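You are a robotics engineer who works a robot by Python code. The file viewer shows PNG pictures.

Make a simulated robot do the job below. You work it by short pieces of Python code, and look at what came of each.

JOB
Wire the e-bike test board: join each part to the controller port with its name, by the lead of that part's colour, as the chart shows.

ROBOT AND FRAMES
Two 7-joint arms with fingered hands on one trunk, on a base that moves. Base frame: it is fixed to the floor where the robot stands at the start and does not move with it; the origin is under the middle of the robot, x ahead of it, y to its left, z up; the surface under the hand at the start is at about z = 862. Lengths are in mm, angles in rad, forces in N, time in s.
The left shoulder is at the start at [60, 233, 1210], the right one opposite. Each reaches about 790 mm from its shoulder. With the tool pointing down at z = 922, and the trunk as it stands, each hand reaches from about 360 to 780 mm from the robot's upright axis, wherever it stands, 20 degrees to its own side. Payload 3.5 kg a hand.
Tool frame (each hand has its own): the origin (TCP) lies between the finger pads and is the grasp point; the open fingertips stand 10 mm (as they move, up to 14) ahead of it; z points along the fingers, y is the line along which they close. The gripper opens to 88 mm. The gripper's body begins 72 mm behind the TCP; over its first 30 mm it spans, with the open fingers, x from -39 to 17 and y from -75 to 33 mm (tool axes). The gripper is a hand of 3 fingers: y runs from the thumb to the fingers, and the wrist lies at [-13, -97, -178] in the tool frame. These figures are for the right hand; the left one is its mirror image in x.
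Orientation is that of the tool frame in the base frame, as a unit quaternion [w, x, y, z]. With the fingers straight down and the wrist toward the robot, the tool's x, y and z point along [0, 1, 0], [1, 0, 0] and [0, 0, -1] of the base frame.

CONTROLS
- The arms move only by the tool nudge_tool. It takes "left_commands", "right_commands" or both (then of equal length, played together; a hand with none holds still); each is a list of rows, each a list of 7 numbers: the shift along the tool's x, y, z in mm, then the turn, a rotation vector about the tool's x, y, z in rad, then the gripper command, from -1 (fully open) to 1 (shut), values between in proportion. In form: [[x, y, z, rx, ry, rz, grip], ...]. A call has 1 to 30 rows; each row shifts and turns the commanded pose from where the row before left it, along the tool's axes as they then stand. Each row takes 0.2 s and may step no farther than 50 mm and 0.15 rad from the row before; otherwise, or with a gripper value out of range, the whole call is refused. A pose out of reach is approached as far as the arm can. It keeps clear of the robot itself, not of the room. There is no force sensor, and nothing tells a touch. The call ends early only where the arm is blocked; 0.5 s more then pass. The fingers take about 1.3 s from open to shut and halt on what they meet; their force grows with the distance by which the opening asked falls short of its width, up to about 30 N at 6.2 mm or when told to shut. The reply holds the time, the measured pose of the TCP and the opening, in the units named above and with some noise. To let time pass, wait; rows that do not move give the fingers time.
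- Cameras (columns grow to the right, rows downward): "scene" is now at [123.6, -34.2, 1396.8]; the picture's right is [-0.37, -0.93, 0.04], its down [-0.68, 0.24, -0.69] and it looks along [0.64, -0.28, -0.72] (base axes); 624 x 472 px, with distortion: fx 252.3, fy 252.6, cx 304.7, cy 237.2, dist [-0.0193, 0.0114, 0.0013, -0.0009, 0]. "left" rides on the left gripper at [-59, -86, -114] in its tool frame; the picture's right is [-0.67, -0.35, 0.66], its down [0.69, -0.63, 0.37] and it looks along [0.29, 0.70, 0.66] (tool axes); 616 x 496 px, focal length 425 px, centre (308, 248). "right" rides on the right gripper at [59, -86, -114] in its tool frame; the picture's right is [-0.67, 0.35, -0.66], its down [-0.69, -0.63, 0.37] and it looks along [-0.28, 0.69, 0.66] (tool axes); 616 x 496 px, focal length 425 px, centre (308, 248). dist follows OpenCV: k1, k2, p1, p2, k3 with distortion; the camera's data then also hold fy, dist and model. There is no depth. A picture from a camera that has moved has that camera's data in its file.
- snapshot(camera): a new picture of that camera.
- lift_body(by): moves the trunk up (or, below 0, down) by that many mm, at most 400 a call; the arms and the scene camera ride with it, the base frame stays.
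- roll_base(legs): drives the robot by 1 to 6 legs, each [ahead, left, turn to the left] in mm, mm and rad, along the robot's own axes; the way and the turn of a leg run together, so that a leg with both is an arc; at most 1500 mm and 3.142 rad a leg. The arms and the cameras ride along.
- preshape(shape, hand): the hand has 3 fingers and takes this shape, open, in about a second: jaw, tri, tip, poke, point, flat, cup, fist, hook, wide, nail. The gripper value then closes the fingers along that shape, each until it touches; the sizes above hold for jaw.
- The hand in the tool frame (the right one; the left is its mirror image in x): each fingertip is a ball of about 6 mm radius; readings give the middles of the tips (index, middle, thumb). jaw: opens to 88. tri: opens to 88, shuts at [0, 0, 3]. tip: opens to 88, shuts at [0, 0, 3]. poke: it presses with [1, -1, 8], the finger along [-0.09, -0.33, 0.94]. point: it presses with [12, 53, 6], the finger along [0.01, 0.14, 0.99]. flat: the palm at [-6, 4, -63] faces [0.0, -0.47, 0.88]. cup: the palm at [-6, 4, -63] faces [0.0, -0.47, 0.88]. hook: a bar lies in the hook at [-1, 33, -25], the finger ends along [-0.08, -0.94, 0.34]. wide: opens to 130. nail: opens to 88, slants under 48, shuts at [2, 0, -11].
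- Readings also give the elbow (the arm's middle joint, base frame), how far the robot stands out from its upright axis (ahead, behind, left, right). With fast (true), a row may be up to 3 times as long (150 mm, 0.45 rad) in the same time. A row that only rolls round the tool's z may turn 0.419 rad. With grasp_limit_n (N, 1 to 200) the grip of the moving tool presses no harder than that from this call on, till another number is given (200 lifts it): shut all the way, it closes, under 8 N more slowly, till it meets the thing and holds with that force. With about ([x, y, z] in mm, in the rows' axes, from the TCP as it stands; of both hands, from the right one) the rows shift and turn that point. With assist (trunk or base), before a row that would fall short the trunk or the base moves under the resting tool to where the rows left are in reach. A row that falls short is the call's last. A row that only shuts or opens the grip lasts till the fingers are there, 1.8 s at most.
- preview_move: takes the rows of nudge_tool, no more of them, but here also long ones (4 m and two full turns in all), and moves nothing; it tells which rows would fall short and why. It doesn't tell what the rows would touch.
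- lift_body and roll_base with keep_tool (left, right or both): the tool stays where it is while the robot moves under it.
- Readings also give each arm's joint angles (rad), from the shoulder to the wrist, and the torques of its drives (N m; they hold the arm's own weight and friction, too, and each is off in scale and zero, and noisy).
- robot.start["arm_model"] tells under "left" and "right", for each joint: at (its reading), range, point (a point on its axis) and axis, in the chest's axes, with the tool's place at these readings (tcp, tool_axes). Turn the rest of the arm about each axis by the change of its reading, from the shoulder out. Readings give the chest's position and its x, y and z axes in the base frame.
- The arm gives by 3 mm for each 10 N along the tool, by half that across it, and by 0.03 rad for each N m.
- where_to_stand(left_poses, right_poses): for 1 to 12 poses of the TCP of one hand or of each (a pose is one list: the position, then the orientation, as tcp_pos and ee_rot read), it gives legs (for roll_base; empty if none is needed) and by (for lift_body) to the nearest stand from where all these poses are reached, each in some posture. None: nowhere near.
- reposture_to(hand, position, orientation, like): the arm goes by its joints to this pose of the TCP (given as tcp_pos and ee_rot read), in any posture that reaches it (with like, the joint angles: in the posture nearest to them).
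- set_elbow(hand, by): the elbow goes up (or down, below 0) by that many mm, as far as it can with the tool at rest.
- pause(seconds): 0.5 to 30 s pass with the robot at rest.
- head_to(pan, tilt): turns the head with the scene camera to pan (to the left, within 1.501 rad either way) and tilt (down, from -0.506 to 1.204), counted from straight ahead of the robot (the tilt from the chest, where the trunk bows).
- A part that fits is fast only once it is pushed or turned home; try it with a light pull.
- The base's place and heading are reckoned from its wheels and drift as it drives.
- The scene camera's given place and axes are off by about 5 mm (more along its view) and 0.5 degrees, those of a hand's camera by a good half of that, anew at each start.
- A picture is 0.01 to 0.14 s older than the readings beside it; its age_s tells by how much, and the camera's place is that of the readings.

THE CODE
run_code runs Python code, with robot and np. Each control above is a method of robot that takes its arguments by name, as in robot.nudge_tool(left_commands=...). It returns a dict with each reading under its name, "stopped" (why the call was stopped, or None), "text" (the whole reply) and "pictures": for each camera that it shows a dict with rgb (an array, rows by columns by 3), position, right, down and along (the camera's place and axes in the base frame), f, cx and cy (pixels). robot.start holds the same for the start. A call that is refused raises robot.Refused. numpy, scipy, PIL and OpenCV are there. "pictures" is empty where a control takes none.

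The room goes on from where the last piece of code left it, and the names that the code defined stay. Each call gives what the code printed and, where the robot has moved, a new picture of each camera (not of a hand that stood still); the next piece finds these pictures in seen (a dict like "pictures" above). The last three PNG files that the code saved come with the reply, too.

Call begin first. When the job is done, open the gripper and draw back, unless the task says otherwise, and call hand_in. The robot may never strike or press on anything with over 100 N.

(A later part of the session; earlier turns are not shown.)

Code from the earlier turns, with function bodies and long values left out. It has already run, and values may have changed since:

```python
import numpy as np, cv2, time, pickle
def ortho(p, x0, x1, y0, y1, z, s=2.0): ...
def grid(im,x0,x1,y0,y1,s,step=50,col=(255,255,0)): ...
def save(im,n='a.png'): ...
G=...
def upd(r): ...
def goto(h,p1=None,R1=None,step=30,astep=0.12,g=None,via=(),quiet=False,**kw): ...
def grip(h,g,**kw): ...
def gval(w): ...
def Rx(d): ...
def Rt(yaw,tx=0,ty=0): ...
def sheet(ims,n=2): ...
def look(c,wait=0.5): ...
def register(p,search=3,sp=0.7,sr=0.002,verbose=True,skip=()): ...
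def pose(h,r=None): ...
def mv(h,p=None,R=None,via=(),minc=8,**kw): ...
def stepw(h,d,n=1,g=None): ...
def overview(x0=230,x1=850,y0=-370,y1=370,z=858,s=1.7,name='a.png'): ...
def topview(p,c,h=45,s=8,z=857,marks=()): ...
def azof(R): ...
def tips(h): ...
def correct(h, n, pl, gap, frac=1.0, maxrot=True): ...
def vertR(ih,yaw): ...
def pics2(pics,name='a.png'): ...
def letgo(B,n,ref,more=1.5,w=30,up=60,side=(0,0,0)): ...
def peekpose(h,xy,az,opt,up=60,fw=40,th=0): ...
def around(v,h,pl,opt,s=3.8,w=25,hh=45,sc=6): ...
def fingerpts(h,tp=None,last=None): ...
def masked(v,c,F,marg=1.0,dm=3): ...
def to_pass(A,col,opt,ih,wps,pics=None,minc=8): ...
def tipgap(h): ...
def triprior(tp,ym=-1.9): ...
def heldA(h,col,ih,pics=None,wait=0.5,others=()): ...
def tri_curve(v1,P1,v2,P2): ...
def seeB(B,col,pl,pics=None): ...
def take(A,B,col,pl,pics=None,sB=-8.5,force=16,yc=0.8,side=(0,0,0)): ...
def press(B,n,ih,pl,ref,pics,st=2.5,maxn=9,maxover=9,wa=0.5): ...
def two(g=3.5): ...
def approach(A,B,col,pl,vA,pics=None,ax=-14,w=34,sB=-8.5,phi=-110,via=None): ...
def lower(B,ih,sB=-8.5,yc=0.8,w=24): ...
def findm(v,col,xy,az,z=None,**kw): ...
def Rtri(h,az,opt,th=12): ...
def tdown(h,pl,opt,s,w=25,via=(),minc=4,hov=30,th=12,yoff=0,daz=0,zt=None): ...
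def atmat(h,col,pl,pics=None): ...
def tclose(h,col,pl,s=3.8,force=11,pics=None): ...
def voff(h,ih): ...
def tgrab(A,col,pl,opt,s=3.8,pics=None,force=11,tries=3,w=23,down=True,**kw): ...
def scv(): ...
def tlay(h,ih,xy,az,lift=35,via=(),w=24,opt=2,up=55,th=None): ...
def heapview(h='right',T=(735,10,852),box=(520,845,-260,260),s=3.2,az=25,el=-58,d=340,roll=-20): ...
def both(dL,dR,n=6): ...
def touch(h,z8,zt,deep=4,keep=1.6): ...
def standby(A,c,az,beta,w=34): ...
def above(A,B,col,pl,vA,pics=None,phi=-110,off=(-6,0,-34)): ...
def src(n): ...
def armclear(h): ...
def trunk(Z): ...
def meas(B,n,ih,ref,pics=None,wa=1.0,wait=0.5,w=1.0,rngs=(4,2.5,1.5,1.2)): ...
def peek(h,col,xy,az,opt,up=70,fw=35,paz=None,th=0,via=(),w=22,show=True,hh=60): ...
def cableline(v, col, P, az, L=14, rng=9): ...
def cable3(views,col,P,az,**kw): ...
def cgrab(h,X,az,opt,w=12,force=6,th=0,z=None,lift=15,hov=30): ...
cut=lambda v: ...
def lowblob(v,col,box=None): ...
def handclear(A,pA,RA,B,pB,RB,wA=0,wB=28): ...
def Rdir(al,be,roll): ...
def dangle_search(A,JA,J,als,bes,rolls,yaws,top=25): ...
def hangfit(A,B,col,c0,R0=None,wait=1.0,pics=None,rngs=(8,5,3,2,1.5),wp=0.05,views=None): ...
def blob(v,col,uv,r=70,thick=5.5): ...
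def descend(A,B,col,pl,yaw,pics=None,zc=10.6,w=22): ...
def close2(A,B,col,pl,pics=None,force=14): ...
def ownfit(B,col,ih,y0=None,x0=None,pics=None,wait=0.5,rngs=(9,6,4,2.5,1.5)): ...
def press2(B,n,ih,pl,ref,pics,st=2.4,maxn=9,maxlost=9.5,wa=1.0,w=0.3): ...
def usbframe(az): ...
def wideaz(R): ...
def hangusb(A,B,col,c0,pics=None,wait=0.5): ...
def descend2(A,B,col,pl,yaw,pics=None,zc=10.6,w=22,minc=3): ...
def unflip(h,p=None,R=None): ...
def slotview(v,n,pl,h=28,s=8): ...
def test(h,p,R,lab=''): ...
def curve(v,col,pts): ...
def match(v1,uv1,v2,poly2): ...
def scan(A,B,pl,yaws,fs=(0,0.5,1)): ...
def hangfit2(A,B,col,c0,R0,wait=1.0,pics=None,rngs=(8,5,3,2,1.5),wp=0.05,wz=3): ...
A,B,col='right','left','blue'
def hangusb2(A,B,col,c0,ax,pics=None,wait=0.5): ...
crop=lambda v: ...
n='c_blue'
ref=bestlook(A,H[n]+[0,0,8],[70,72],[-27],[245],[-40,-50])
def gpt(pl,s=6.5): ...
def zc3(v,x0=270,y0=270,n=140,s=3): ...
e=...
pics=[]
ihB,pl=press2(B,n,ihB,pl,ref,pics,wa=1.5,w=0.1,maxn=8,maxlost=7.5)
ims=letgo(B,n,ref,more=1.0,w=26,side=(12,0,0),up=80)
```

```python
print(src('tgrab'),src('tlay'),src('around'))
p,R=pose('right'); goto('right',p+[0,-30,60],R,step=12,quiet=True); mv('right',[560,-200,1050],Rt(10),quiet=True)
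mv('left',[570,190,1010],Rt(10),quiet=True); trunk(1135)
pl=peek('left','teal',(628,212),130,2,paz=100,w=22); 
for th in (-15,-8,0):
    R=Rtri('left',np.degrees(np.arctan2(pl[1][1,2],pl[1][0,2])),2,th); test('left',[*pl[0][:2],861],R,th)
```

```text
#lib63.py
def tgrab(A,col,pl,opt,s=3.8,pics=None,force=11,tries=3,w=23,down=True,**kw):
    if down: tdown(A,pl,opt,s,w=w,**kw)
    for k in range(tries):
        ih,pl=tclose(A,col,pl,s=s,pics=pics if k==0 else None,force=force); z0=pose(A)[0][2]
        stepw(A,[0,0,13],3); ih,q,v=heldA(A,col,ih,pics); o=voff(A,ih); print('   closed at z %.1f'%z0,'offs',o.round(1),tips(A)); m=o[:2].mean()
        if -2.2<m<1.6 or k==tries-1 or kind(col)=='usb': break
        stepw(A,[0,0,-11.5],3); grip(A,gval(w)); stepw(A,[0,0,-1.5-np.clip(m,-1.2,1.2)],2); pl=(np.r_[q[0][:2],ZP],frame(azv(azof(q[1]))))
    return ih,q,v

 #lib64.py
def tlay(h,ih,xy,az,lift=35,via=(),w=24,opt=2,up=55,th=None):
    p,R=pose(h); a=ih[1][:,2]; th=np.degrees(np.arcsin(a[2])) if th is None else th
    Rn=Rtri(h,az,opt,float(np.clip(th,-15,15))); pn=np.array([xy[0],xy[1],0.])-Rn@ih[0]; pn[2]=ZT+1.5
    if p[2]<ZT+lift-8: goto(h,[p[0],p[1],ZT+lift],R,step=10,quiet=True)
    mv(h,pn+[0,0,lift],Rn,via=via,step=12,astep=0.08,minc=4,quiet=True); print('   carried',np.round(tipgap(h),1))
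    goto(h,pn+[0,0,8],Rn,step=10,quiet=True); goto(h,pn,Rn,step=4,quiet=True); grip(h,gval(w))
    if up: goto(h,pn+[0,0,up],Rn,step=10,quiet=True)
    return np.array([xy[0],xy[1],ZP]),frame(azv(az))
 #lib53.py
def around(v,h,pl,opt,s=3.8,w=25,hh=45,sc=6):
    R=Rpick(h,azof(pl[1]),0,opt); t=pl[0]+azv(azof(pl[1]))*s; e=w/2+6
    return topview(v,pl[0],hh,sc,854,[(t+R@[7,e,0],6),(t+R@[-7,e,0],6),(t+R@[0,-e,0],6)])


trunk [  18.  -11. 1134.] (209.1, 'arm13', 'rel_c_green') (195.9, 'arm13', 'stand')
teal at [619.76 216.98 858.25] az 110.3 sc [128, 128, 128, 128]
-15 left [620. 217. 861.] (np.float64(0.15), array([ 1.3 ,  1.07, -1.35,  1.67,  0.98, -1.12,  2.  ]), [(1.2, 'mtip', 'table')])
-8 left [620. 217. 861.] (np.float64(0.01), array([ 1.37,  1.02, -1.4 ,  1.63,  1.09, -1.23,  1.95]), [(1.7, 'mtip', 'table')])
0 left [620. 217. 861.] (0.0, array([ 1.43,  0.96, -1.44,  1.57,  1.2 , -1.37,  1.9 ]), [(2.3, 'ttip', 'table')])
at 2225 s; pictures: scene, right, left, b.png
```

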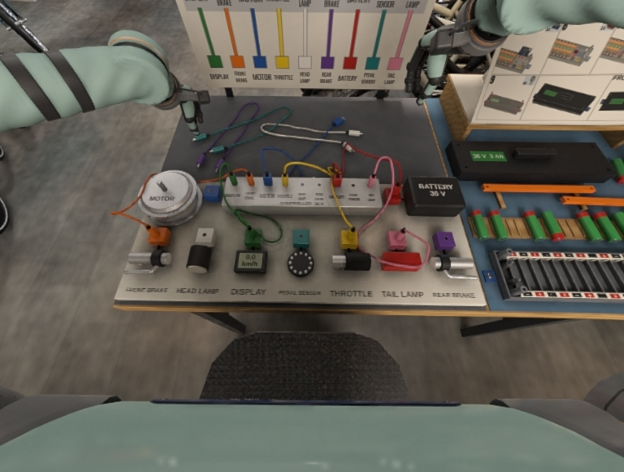

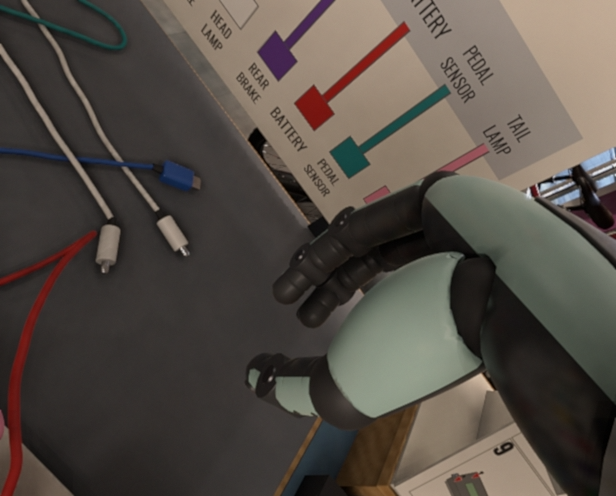

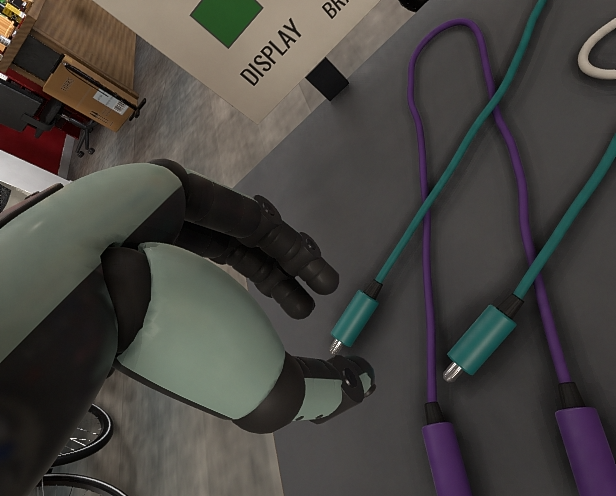

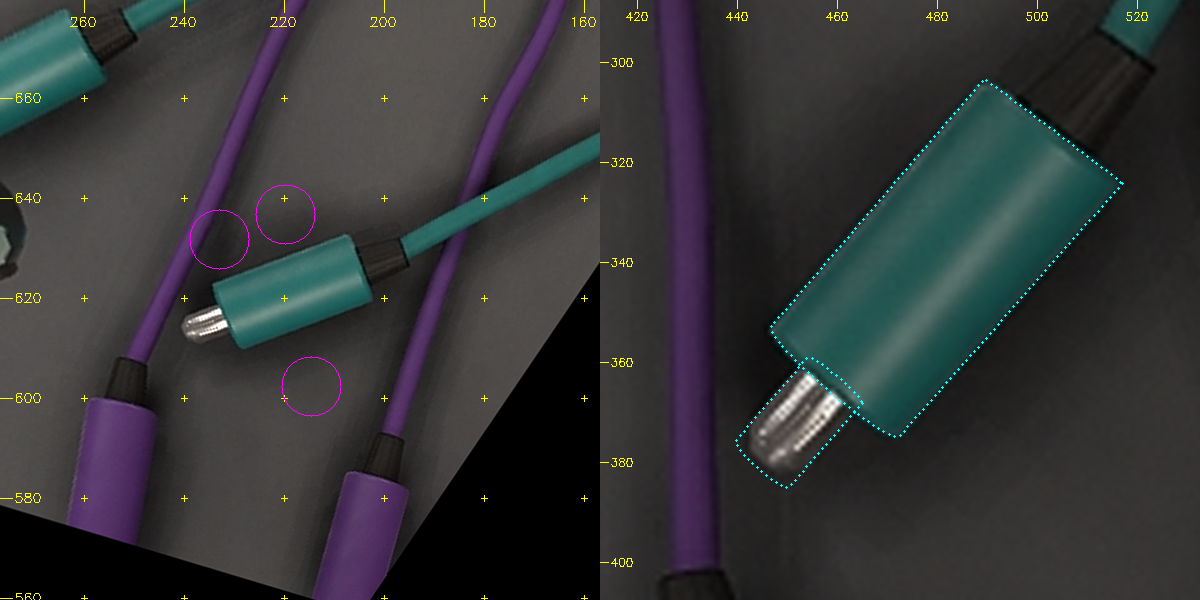

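```python
grip('left',gval(13))
p,R=peekpose('left',(655,-20),225,1,up=75,fw=30); mv('left',p,R,via=[([600,150,1000],None)],quiet=True); v1=register(look('left'),verbose=False)
p,R=peekpose('left',(657,-20),265,1,up=50,fw=28); mv('left',p,R,quiet=True); v2=register(look('left'),verbose=False)
save(sheet([topview(x,[672,-40],60,6,856,[]) for x in (v1,v2)],2),'a.png'); print(v1['position'],v2['position'])
```

```text
[ 576.74   18.98 1041.78] [ 573.98  -39.51 1022.8 ]
at 2233 s; pictures: scene, left, a.png
```

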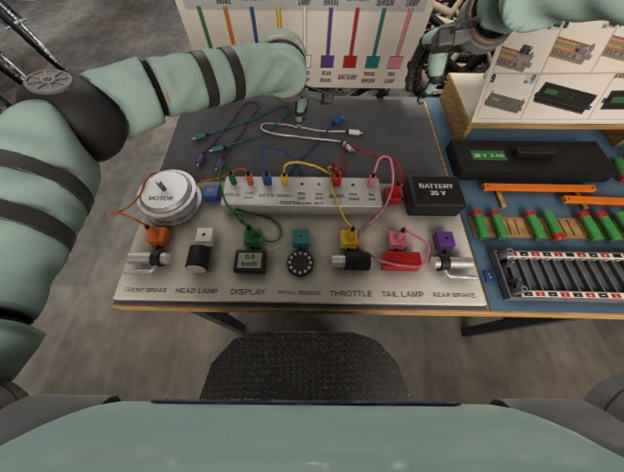

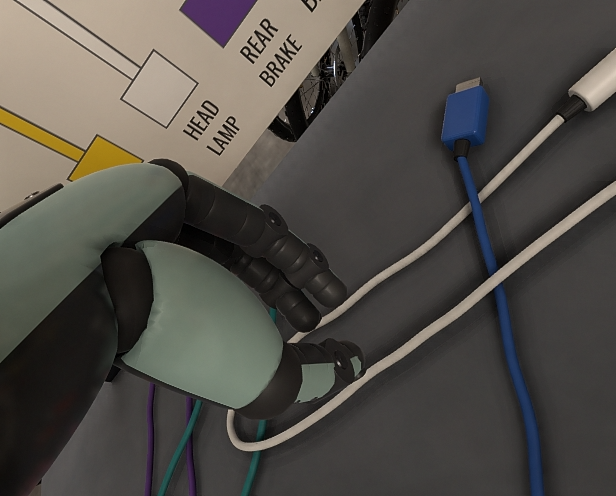

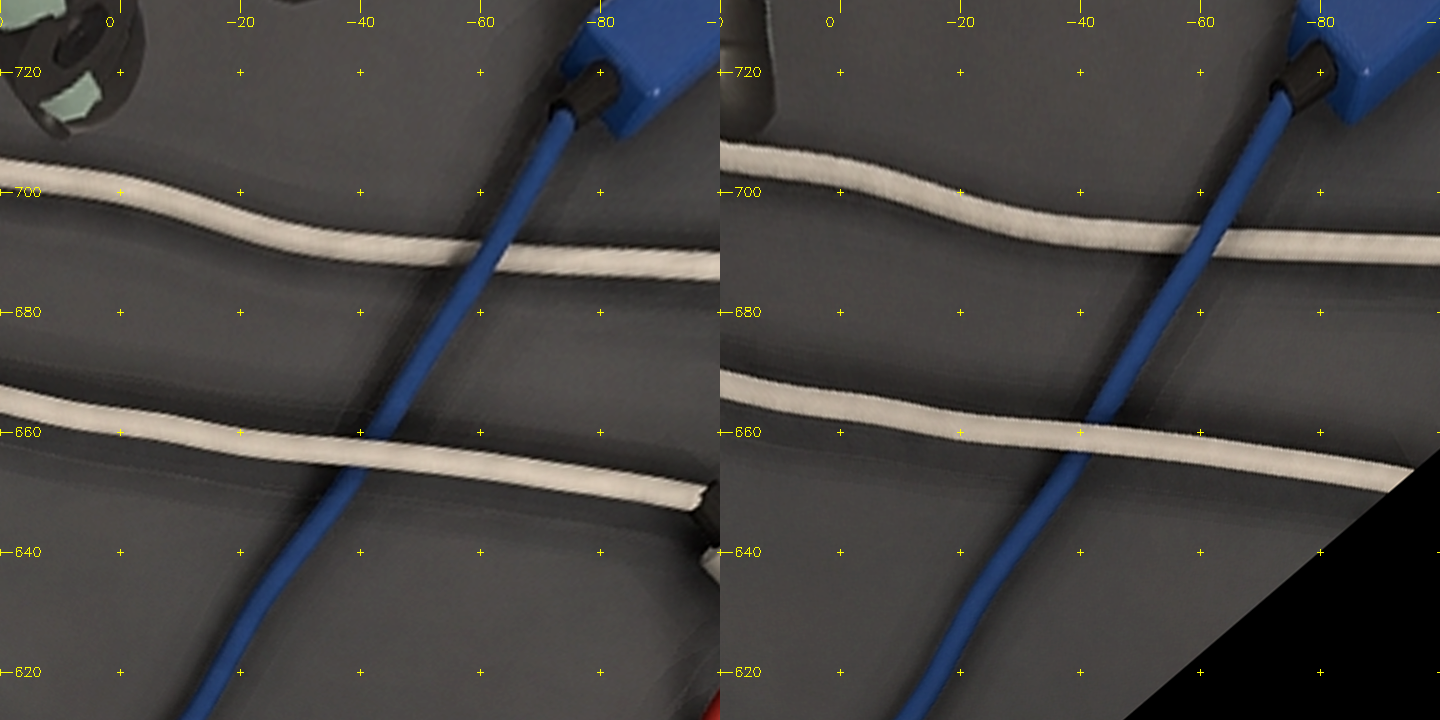

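```python
cgrab('left',[658.5,-20,857],263,1,w=13,force=5,th=0,lift=18)
```

```text
touch at 859.8 over 3.2 now 861.5
   down err [0.44 1.68 0.9 ] [ 1.59  0.39 -1.46  1.05  1.26 -1.12  1.42]
width 0.1 [[-7.4, 1.1, 3.2], [7.1, 1.5, 4.6], [0.5, -7.4, 3.5]]
w 0.1 i [-7.4  1.1  3.2] m [6.  1.2 4.9] t [ 1.5 -7.1  3.8]
at 2242 s; pictures: scene, left, b.png
```

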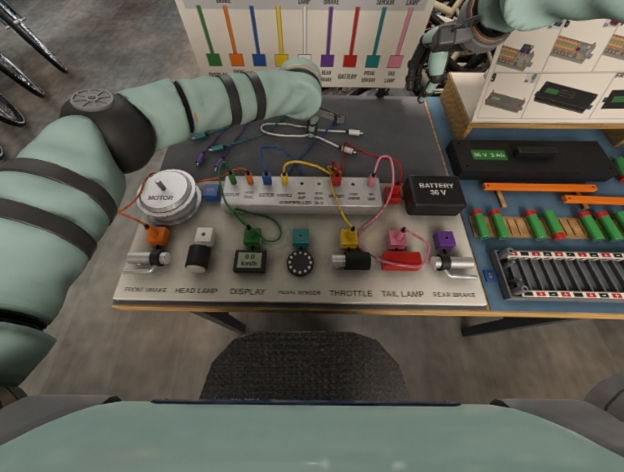

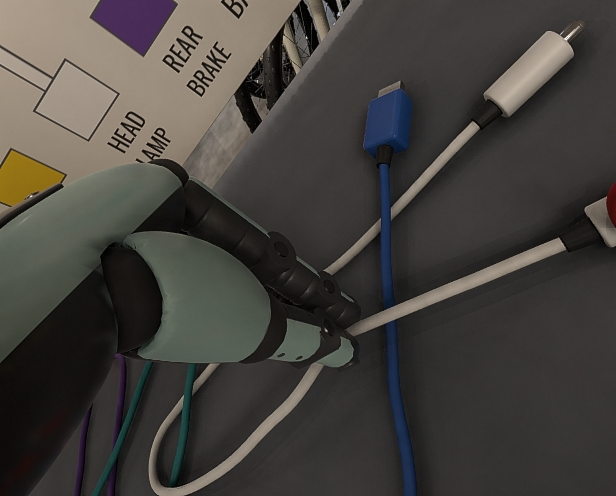

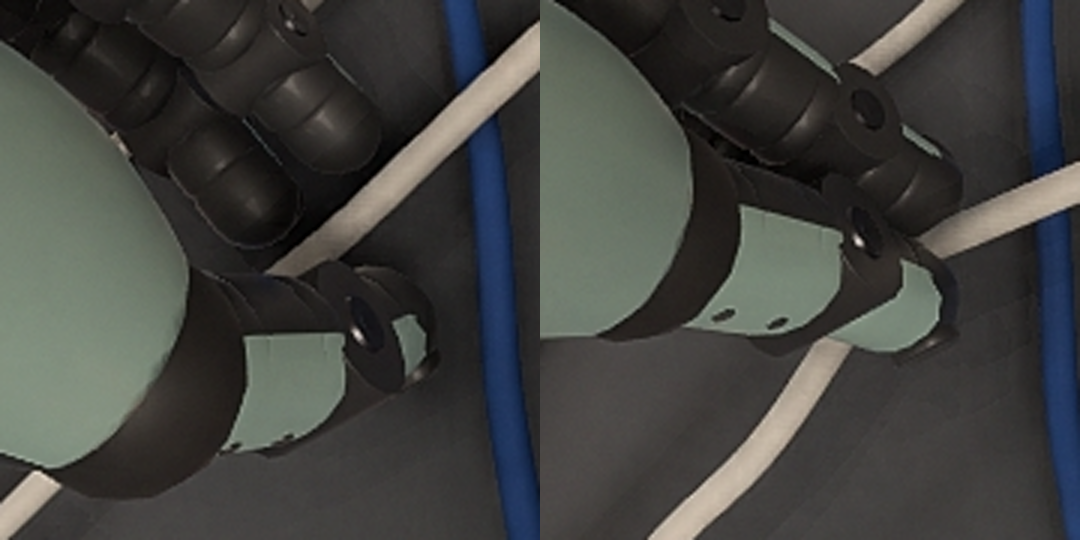

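```python
p,R=pose('left'); goto('left',p+[5,35,15],R,step=8,quiet=True); goto('left',[650,70,960],R,step=10,quiet=True); goto('left',[630,175,1010],R,step=12,quiet=True); print(tips('left'))
grip('right',gval(13))
p,R=peekpose('right',(672,-52),290,2,up=75,fw=30,th=5); mv('right',p,R,quiet=True); v1=register(look('right'),verbose=False)
p,R=peekpose('right',(672,-52),328,2,up=50,fw=25,th=8); mv('right',p,R,quiet=True); v2=register(look('right'),verbose=False)
save(sheet([topview(x,[682,-55],60,6,857,[]) for x in (v1,v2)],2),'a.png'); print(v1['position'],v2['position'])
```

```text
w 0.1 i [-7.4  1.1  3.2] m [6.  1.2 4.9] t [ 1.5 -7.1  3.8]
[ 579.37  -45.27 1044.01] [ 582.61  -96.13 1018.03]
at 2256 s; pictures: scene, right, left, a.png
```

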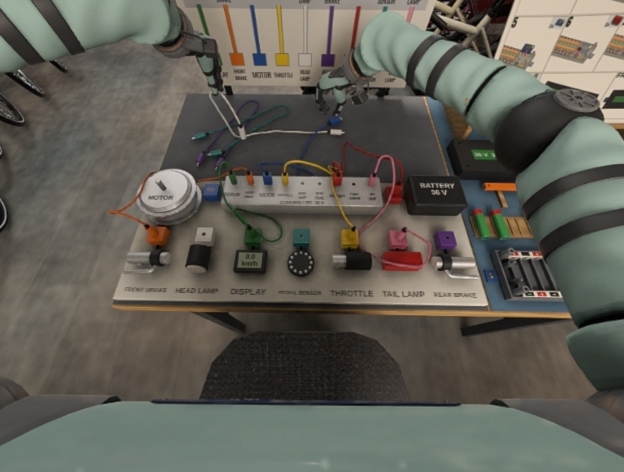

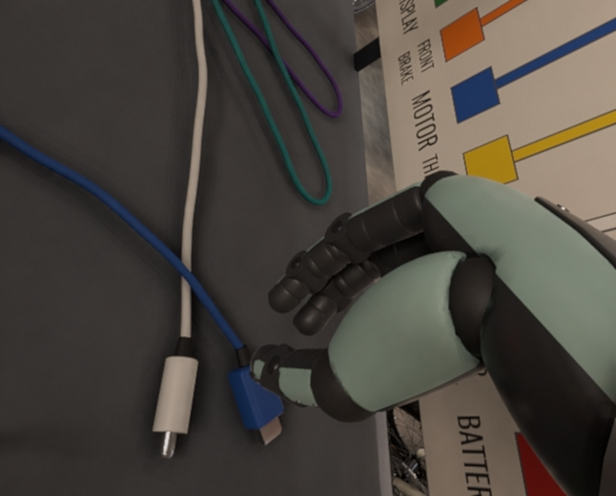

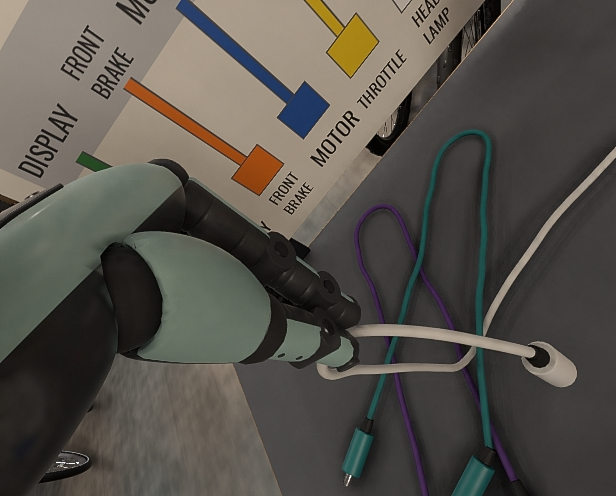

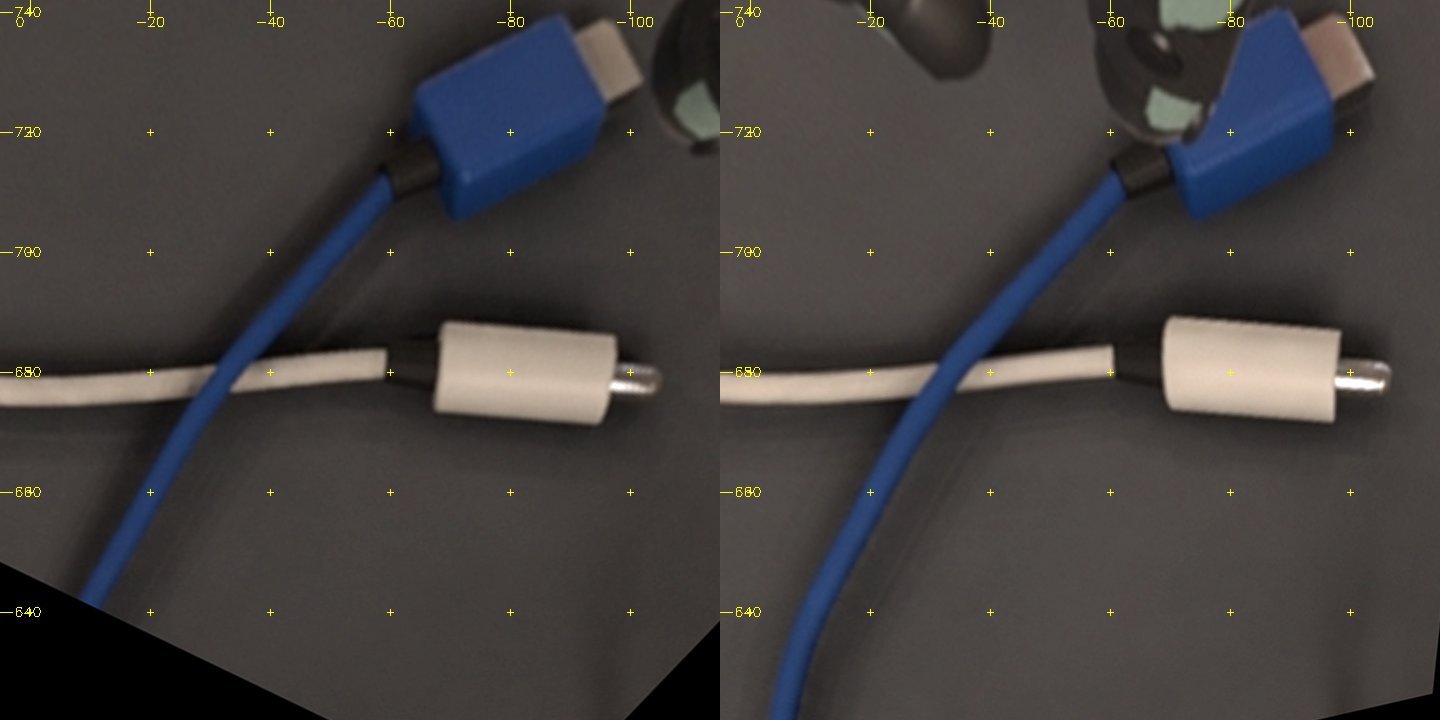

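```python
cgrab('right',[657,-18.6,857],333,2,w=13,force=5,th=6,lift=18)
```

```text
touch at 860.5 over 3.9 now 860.6
   down err [-0.12  1.04  0.  ] [ 1.49  0.5  -1.29  0.95  1.89 -0.86 -0.27]
width 0.2 [[7.5, 3.7, 3.8], [-5.6, 4.2, 4.9], [-0.2, -8.1, 4.1]]
w 0.2 i [6.8 1.8 2.8] m [-5.6  4.2  4.9] t [-0.2 -8.1  4.1]
at 2266 s; pictures: scene, right, b.png
```

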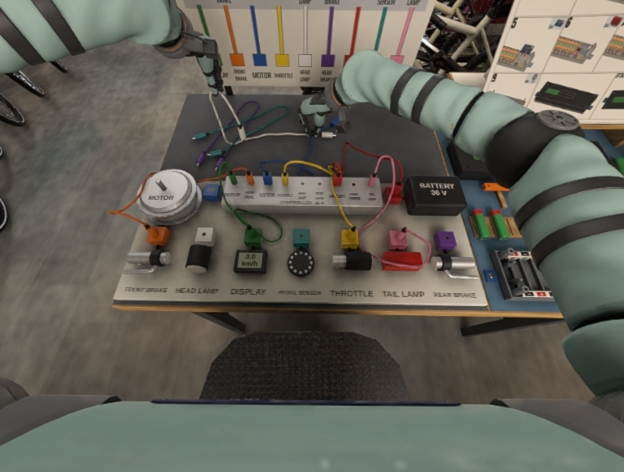

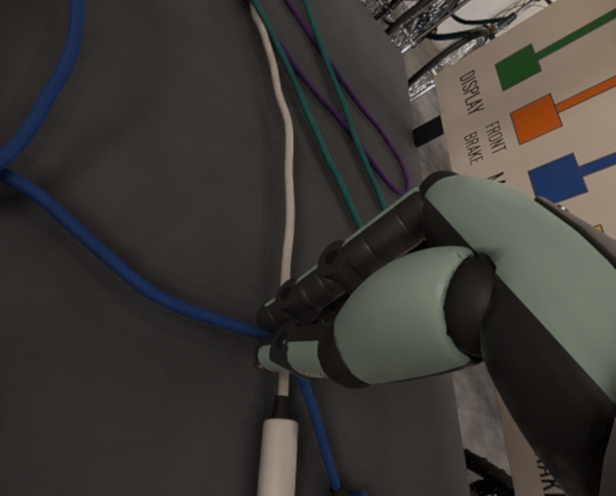

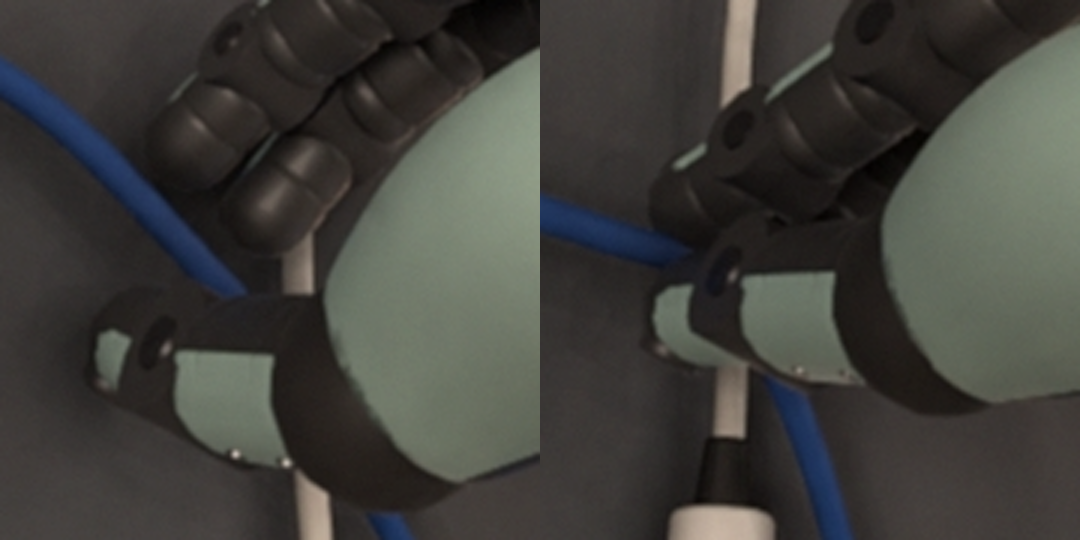

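```python
p,R=pose('right'); goto('right',p+[-5,0,60],R,step=10,quiet=True); goto('right',[590,-20,1010],R,step=12,quiet=True); print(tips('right'))
overview(480,850,-250,370,856,2.4)
vl=register(look('left',0),verbose=False); save(np.clip(grid(ortho(vl,540,830,0,330,855,3),540,830,0,330,3)*1.4,0,255).astype(np.uint8),'b.png')
```

```text
w 0.2 i [6.8 1.8 2.8] m [-5.6  4.2  4.9] t [-0.2 -8.1  4.1]
at 2271 s; pictures: scene, right, a.png, b.png
```

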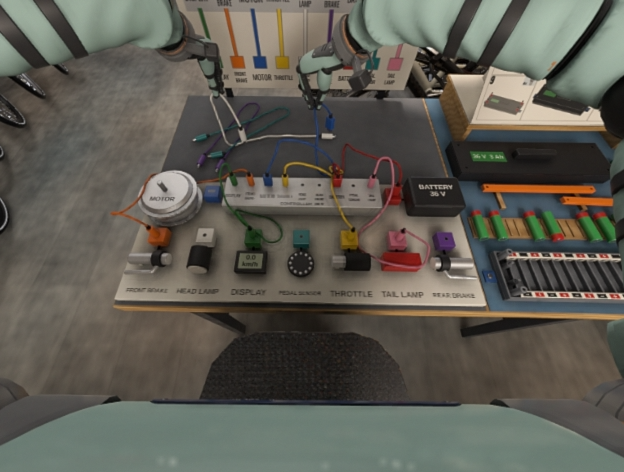

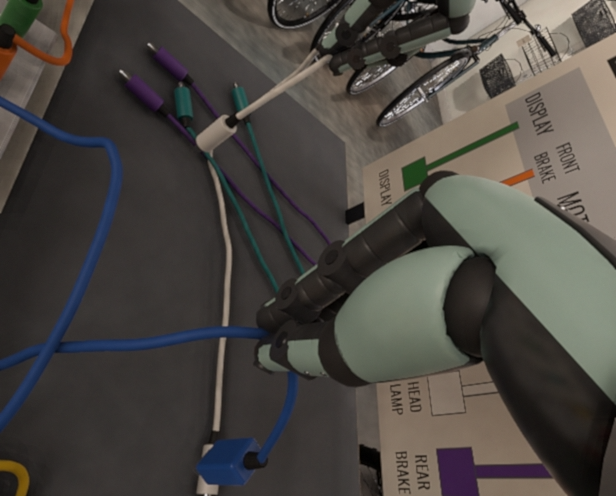

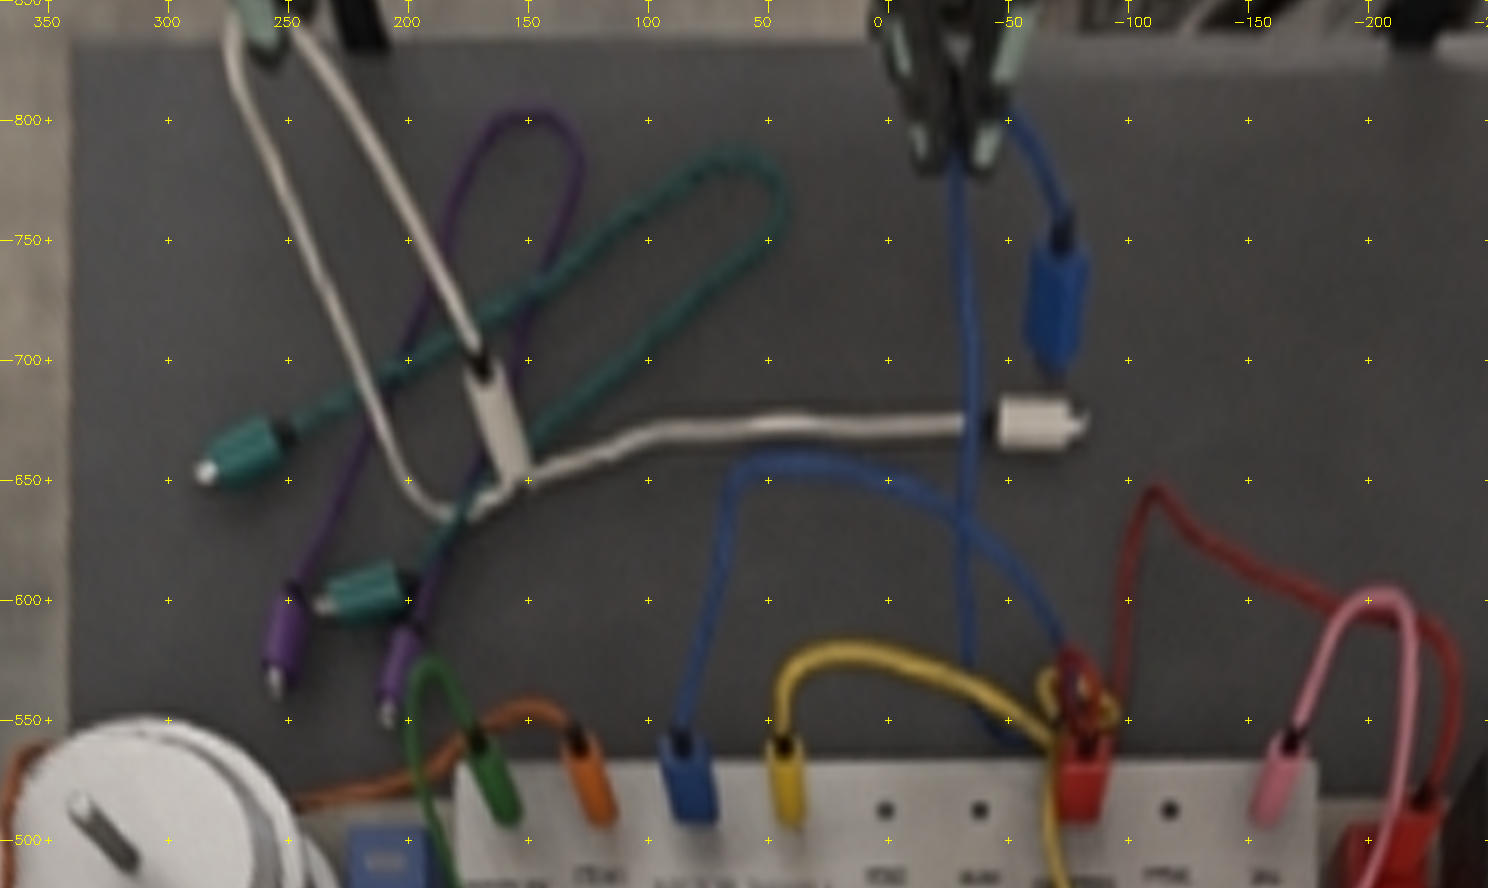

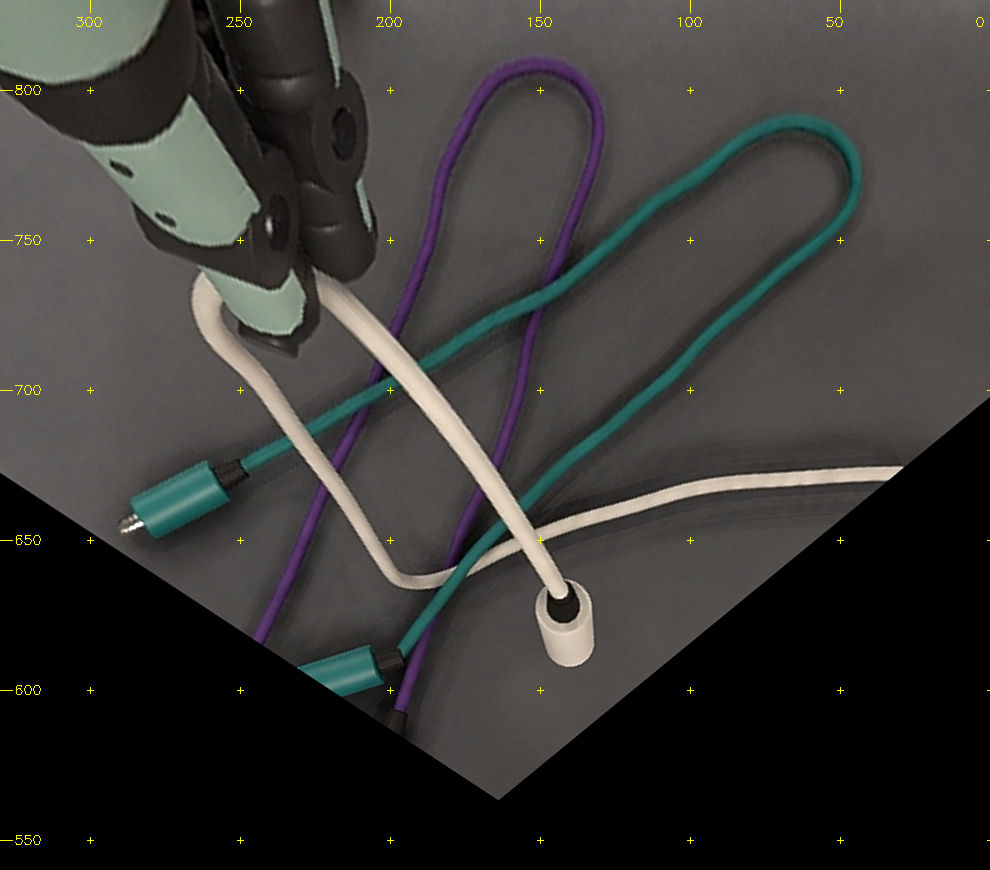

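```python
ims=[]; R=pose('left')[1]
def scv2(x0=520,x1=850,y0=-120,y1=380,s=1.5): return np.clip(ortho(look('scene',0),x0,x1,y0,y1,856,s)*1.4,0,255).astype(np.uint8)
for P in ([650,235,1010],[655,290,1015],[655,335,1030],[650,370,1050]):
    mv('left',P,R,step=10,quiet=True); upd(robot.pause(seconds=0.5)); ims.append(scv2())
save(sheet(ims,2),'a.png'); print(tips('left'))
```

```text
w 0.1 i [-7.4  1.1  3.2] m [6.  1.2 4.9] t [ 1.5 -7.1  3.8]
at 2281 s; pictures: scene, left, a.png
```

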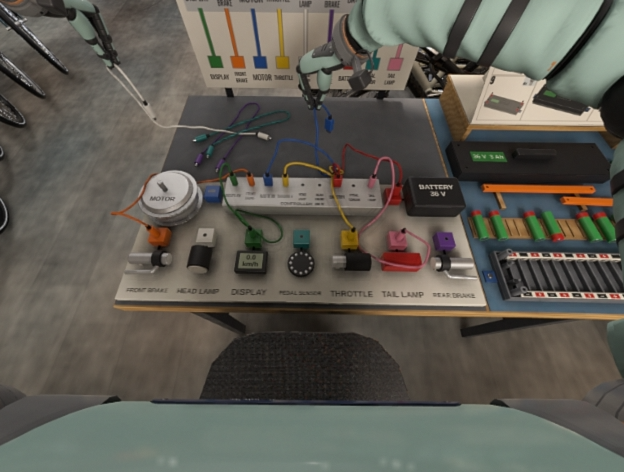

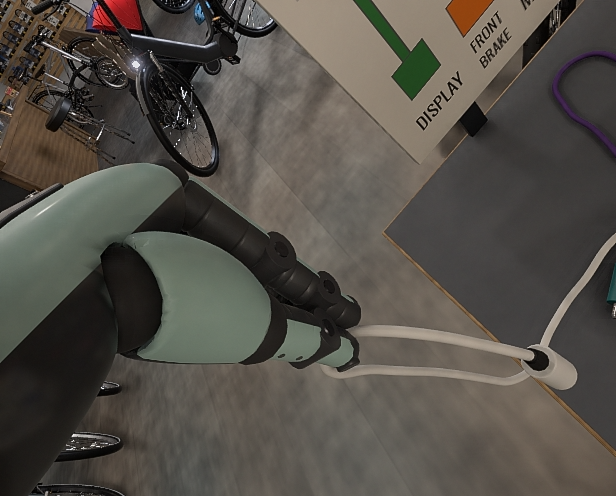

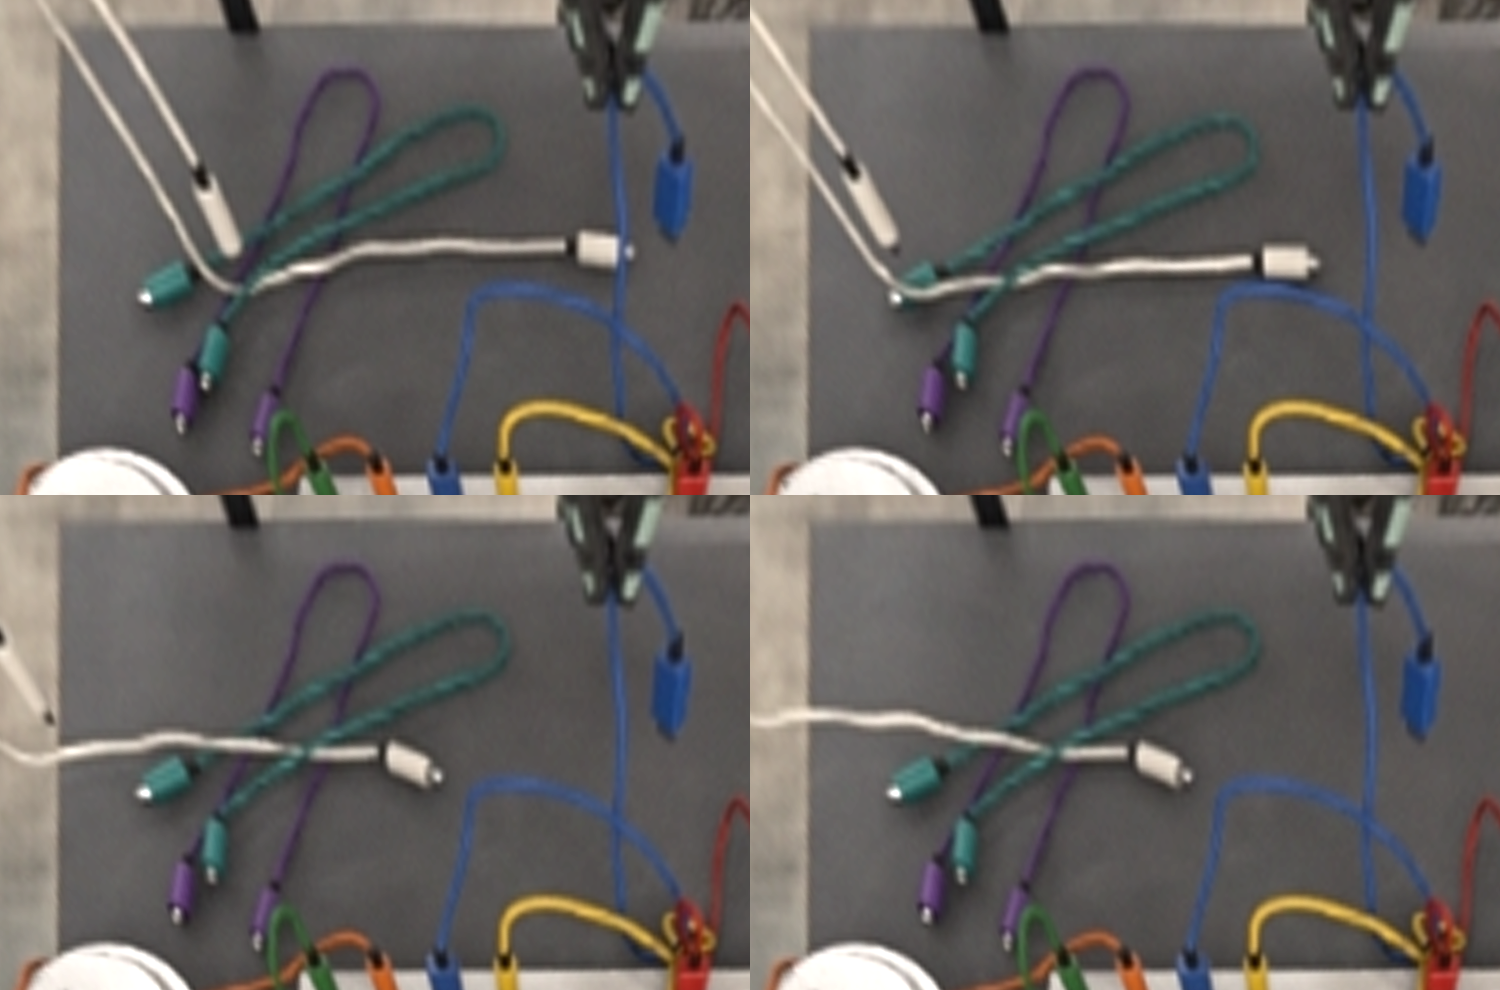

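```python
ims=[]; R2=R@Rx(-20)
trunk(1185)
for P in ([640,350,1110],[630,325,1170],[625,295,1220],[620,265,1260]):
    mv('left',P,R2,step=10,quiet=True); upd(robot.pause(seconds=0.5)); ims.append(scv2())
save(sheet(ims,2),'a.png'); print(tips('left'),R2[:,2])
```

```text
trunk [   2.  -10. 1185.] (269.3, 'arm13', 'chart') (202.4, 'arm10', 'stand')
w 0.1 i [-7.4  1.1  3.2] m [6.  1.2 4.9] t [ 1.5 -7.1  3.8] [ 0.36 -0.04 -0.93]
at 2296 s; pictures: scene, left, a.png
```

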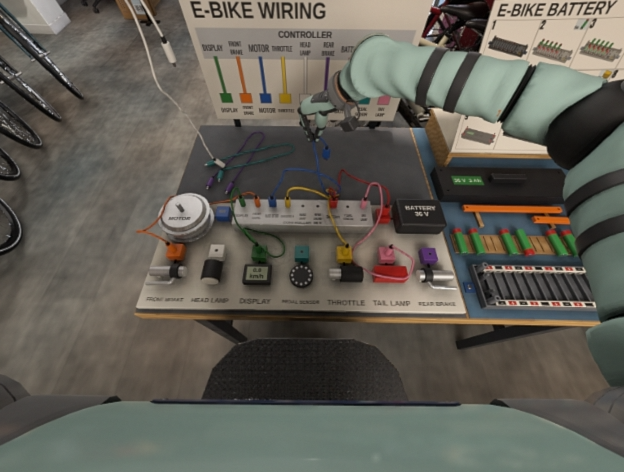

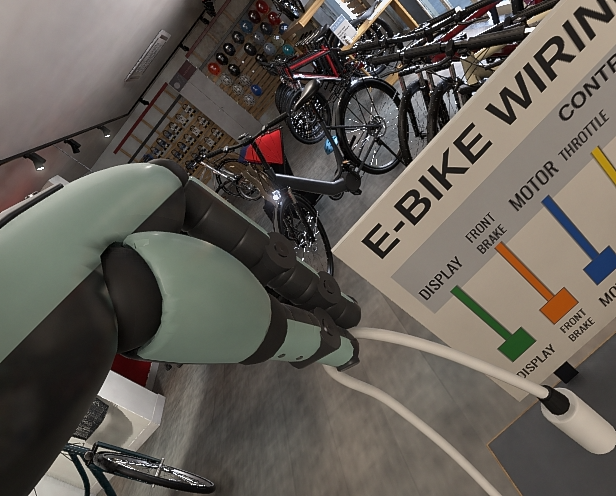

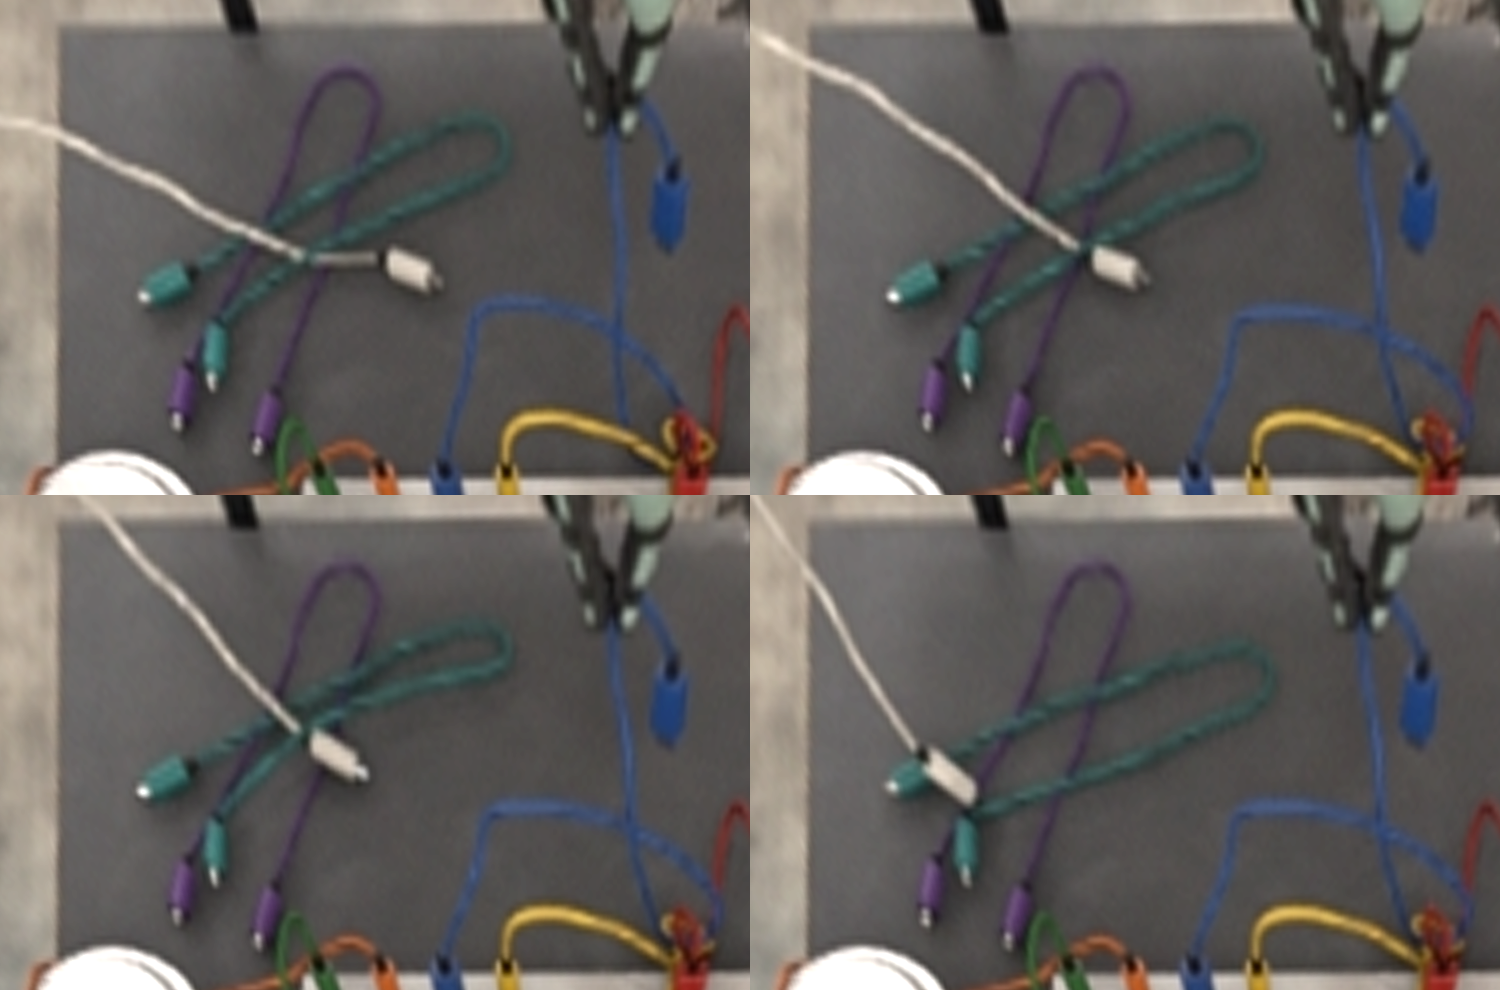

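```python
p,R=pose('right'); mv('right',[535,-70,1035],R,step=12,quiet=True)
R3=Rtri('left',258,1,10)@Rx(-35); print(R3[:,2]); test('left',[675,-30,1290],R3)
ims=[]
mv('left',[630,250,1300],R2,step=12,quiet=True); mv('left',[678,-20,1300],R3,step=14,astep=0.06,quiet=True); upd(robot.pause(seconds=2)); ims.append(scv2(y0=-200,y1=300))
mv('left',[678,-20,1262],R3,step=6,quiet=True); ims.append(scv2(y0=-200,y1=300)); save(sheet(ims,2),'a.png'); look('right',0)['rgb'].shape
```

```text
[ 0.58 -0.26 -0.77]
 left [ 675.  -30. 1290.] (0.0, array([ 1.84,  0.62, -1.12,  1.29,  1.  , -1.15,  1.55]), [(171.8, 'mtip', 'chart')])
at 2313 s; pictures: scene, right, left, a.png
```

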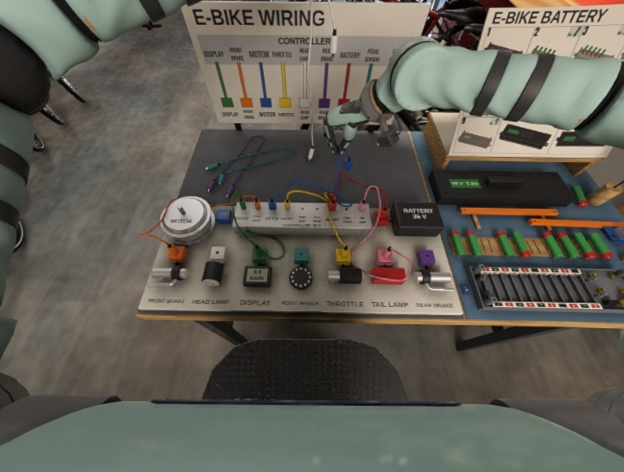

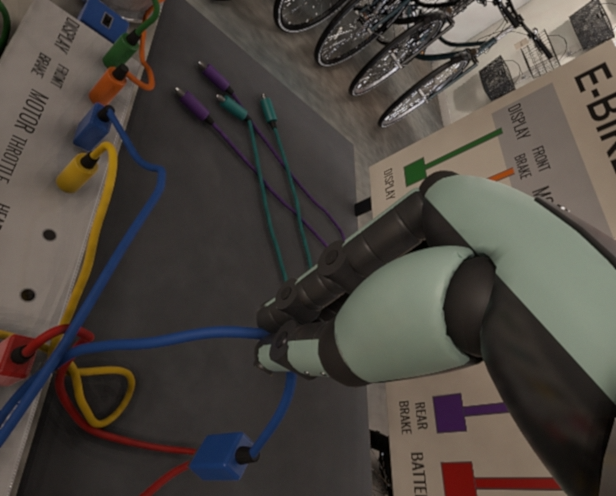

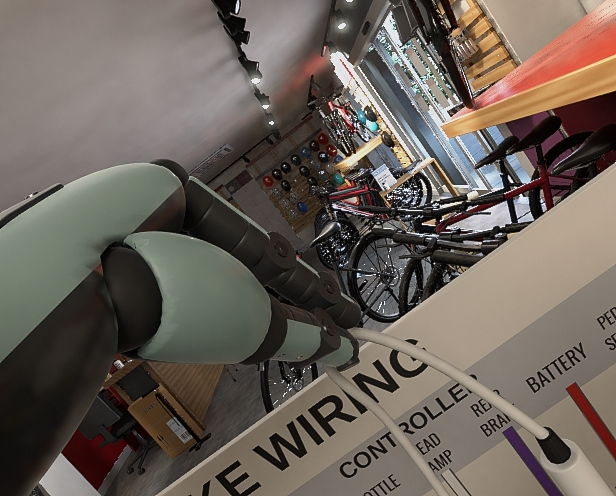

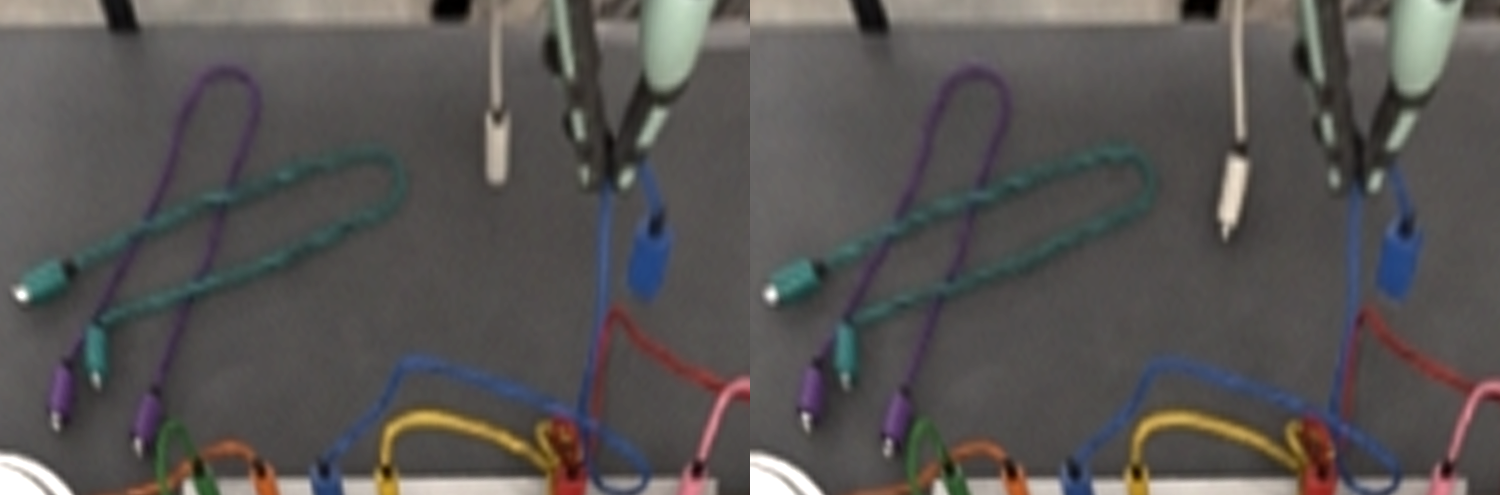

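```python
ims=[]; R4=Rtri('left',258,1,0)@Rx(-15)
mv('left',[665,-25,1285],R3,step=6,quiet=True); mv('left',[665,-60,1280],R3,step=6,quiet=True); upd(robot.pause(seconds=1.5))
for P,R_ in (([660,20,1255],R3),([660,90,1205],R3),([660,150,1120],R4),([655,190,1030],R4)):
    mv('left',P,R_,step=12,quiet=True); ims.append(scv2(y0=-200,y1=300))
save(sheet(ims,2),'a.png')
```

```text
at 2334 s; pictures: scene, left, a.png
```

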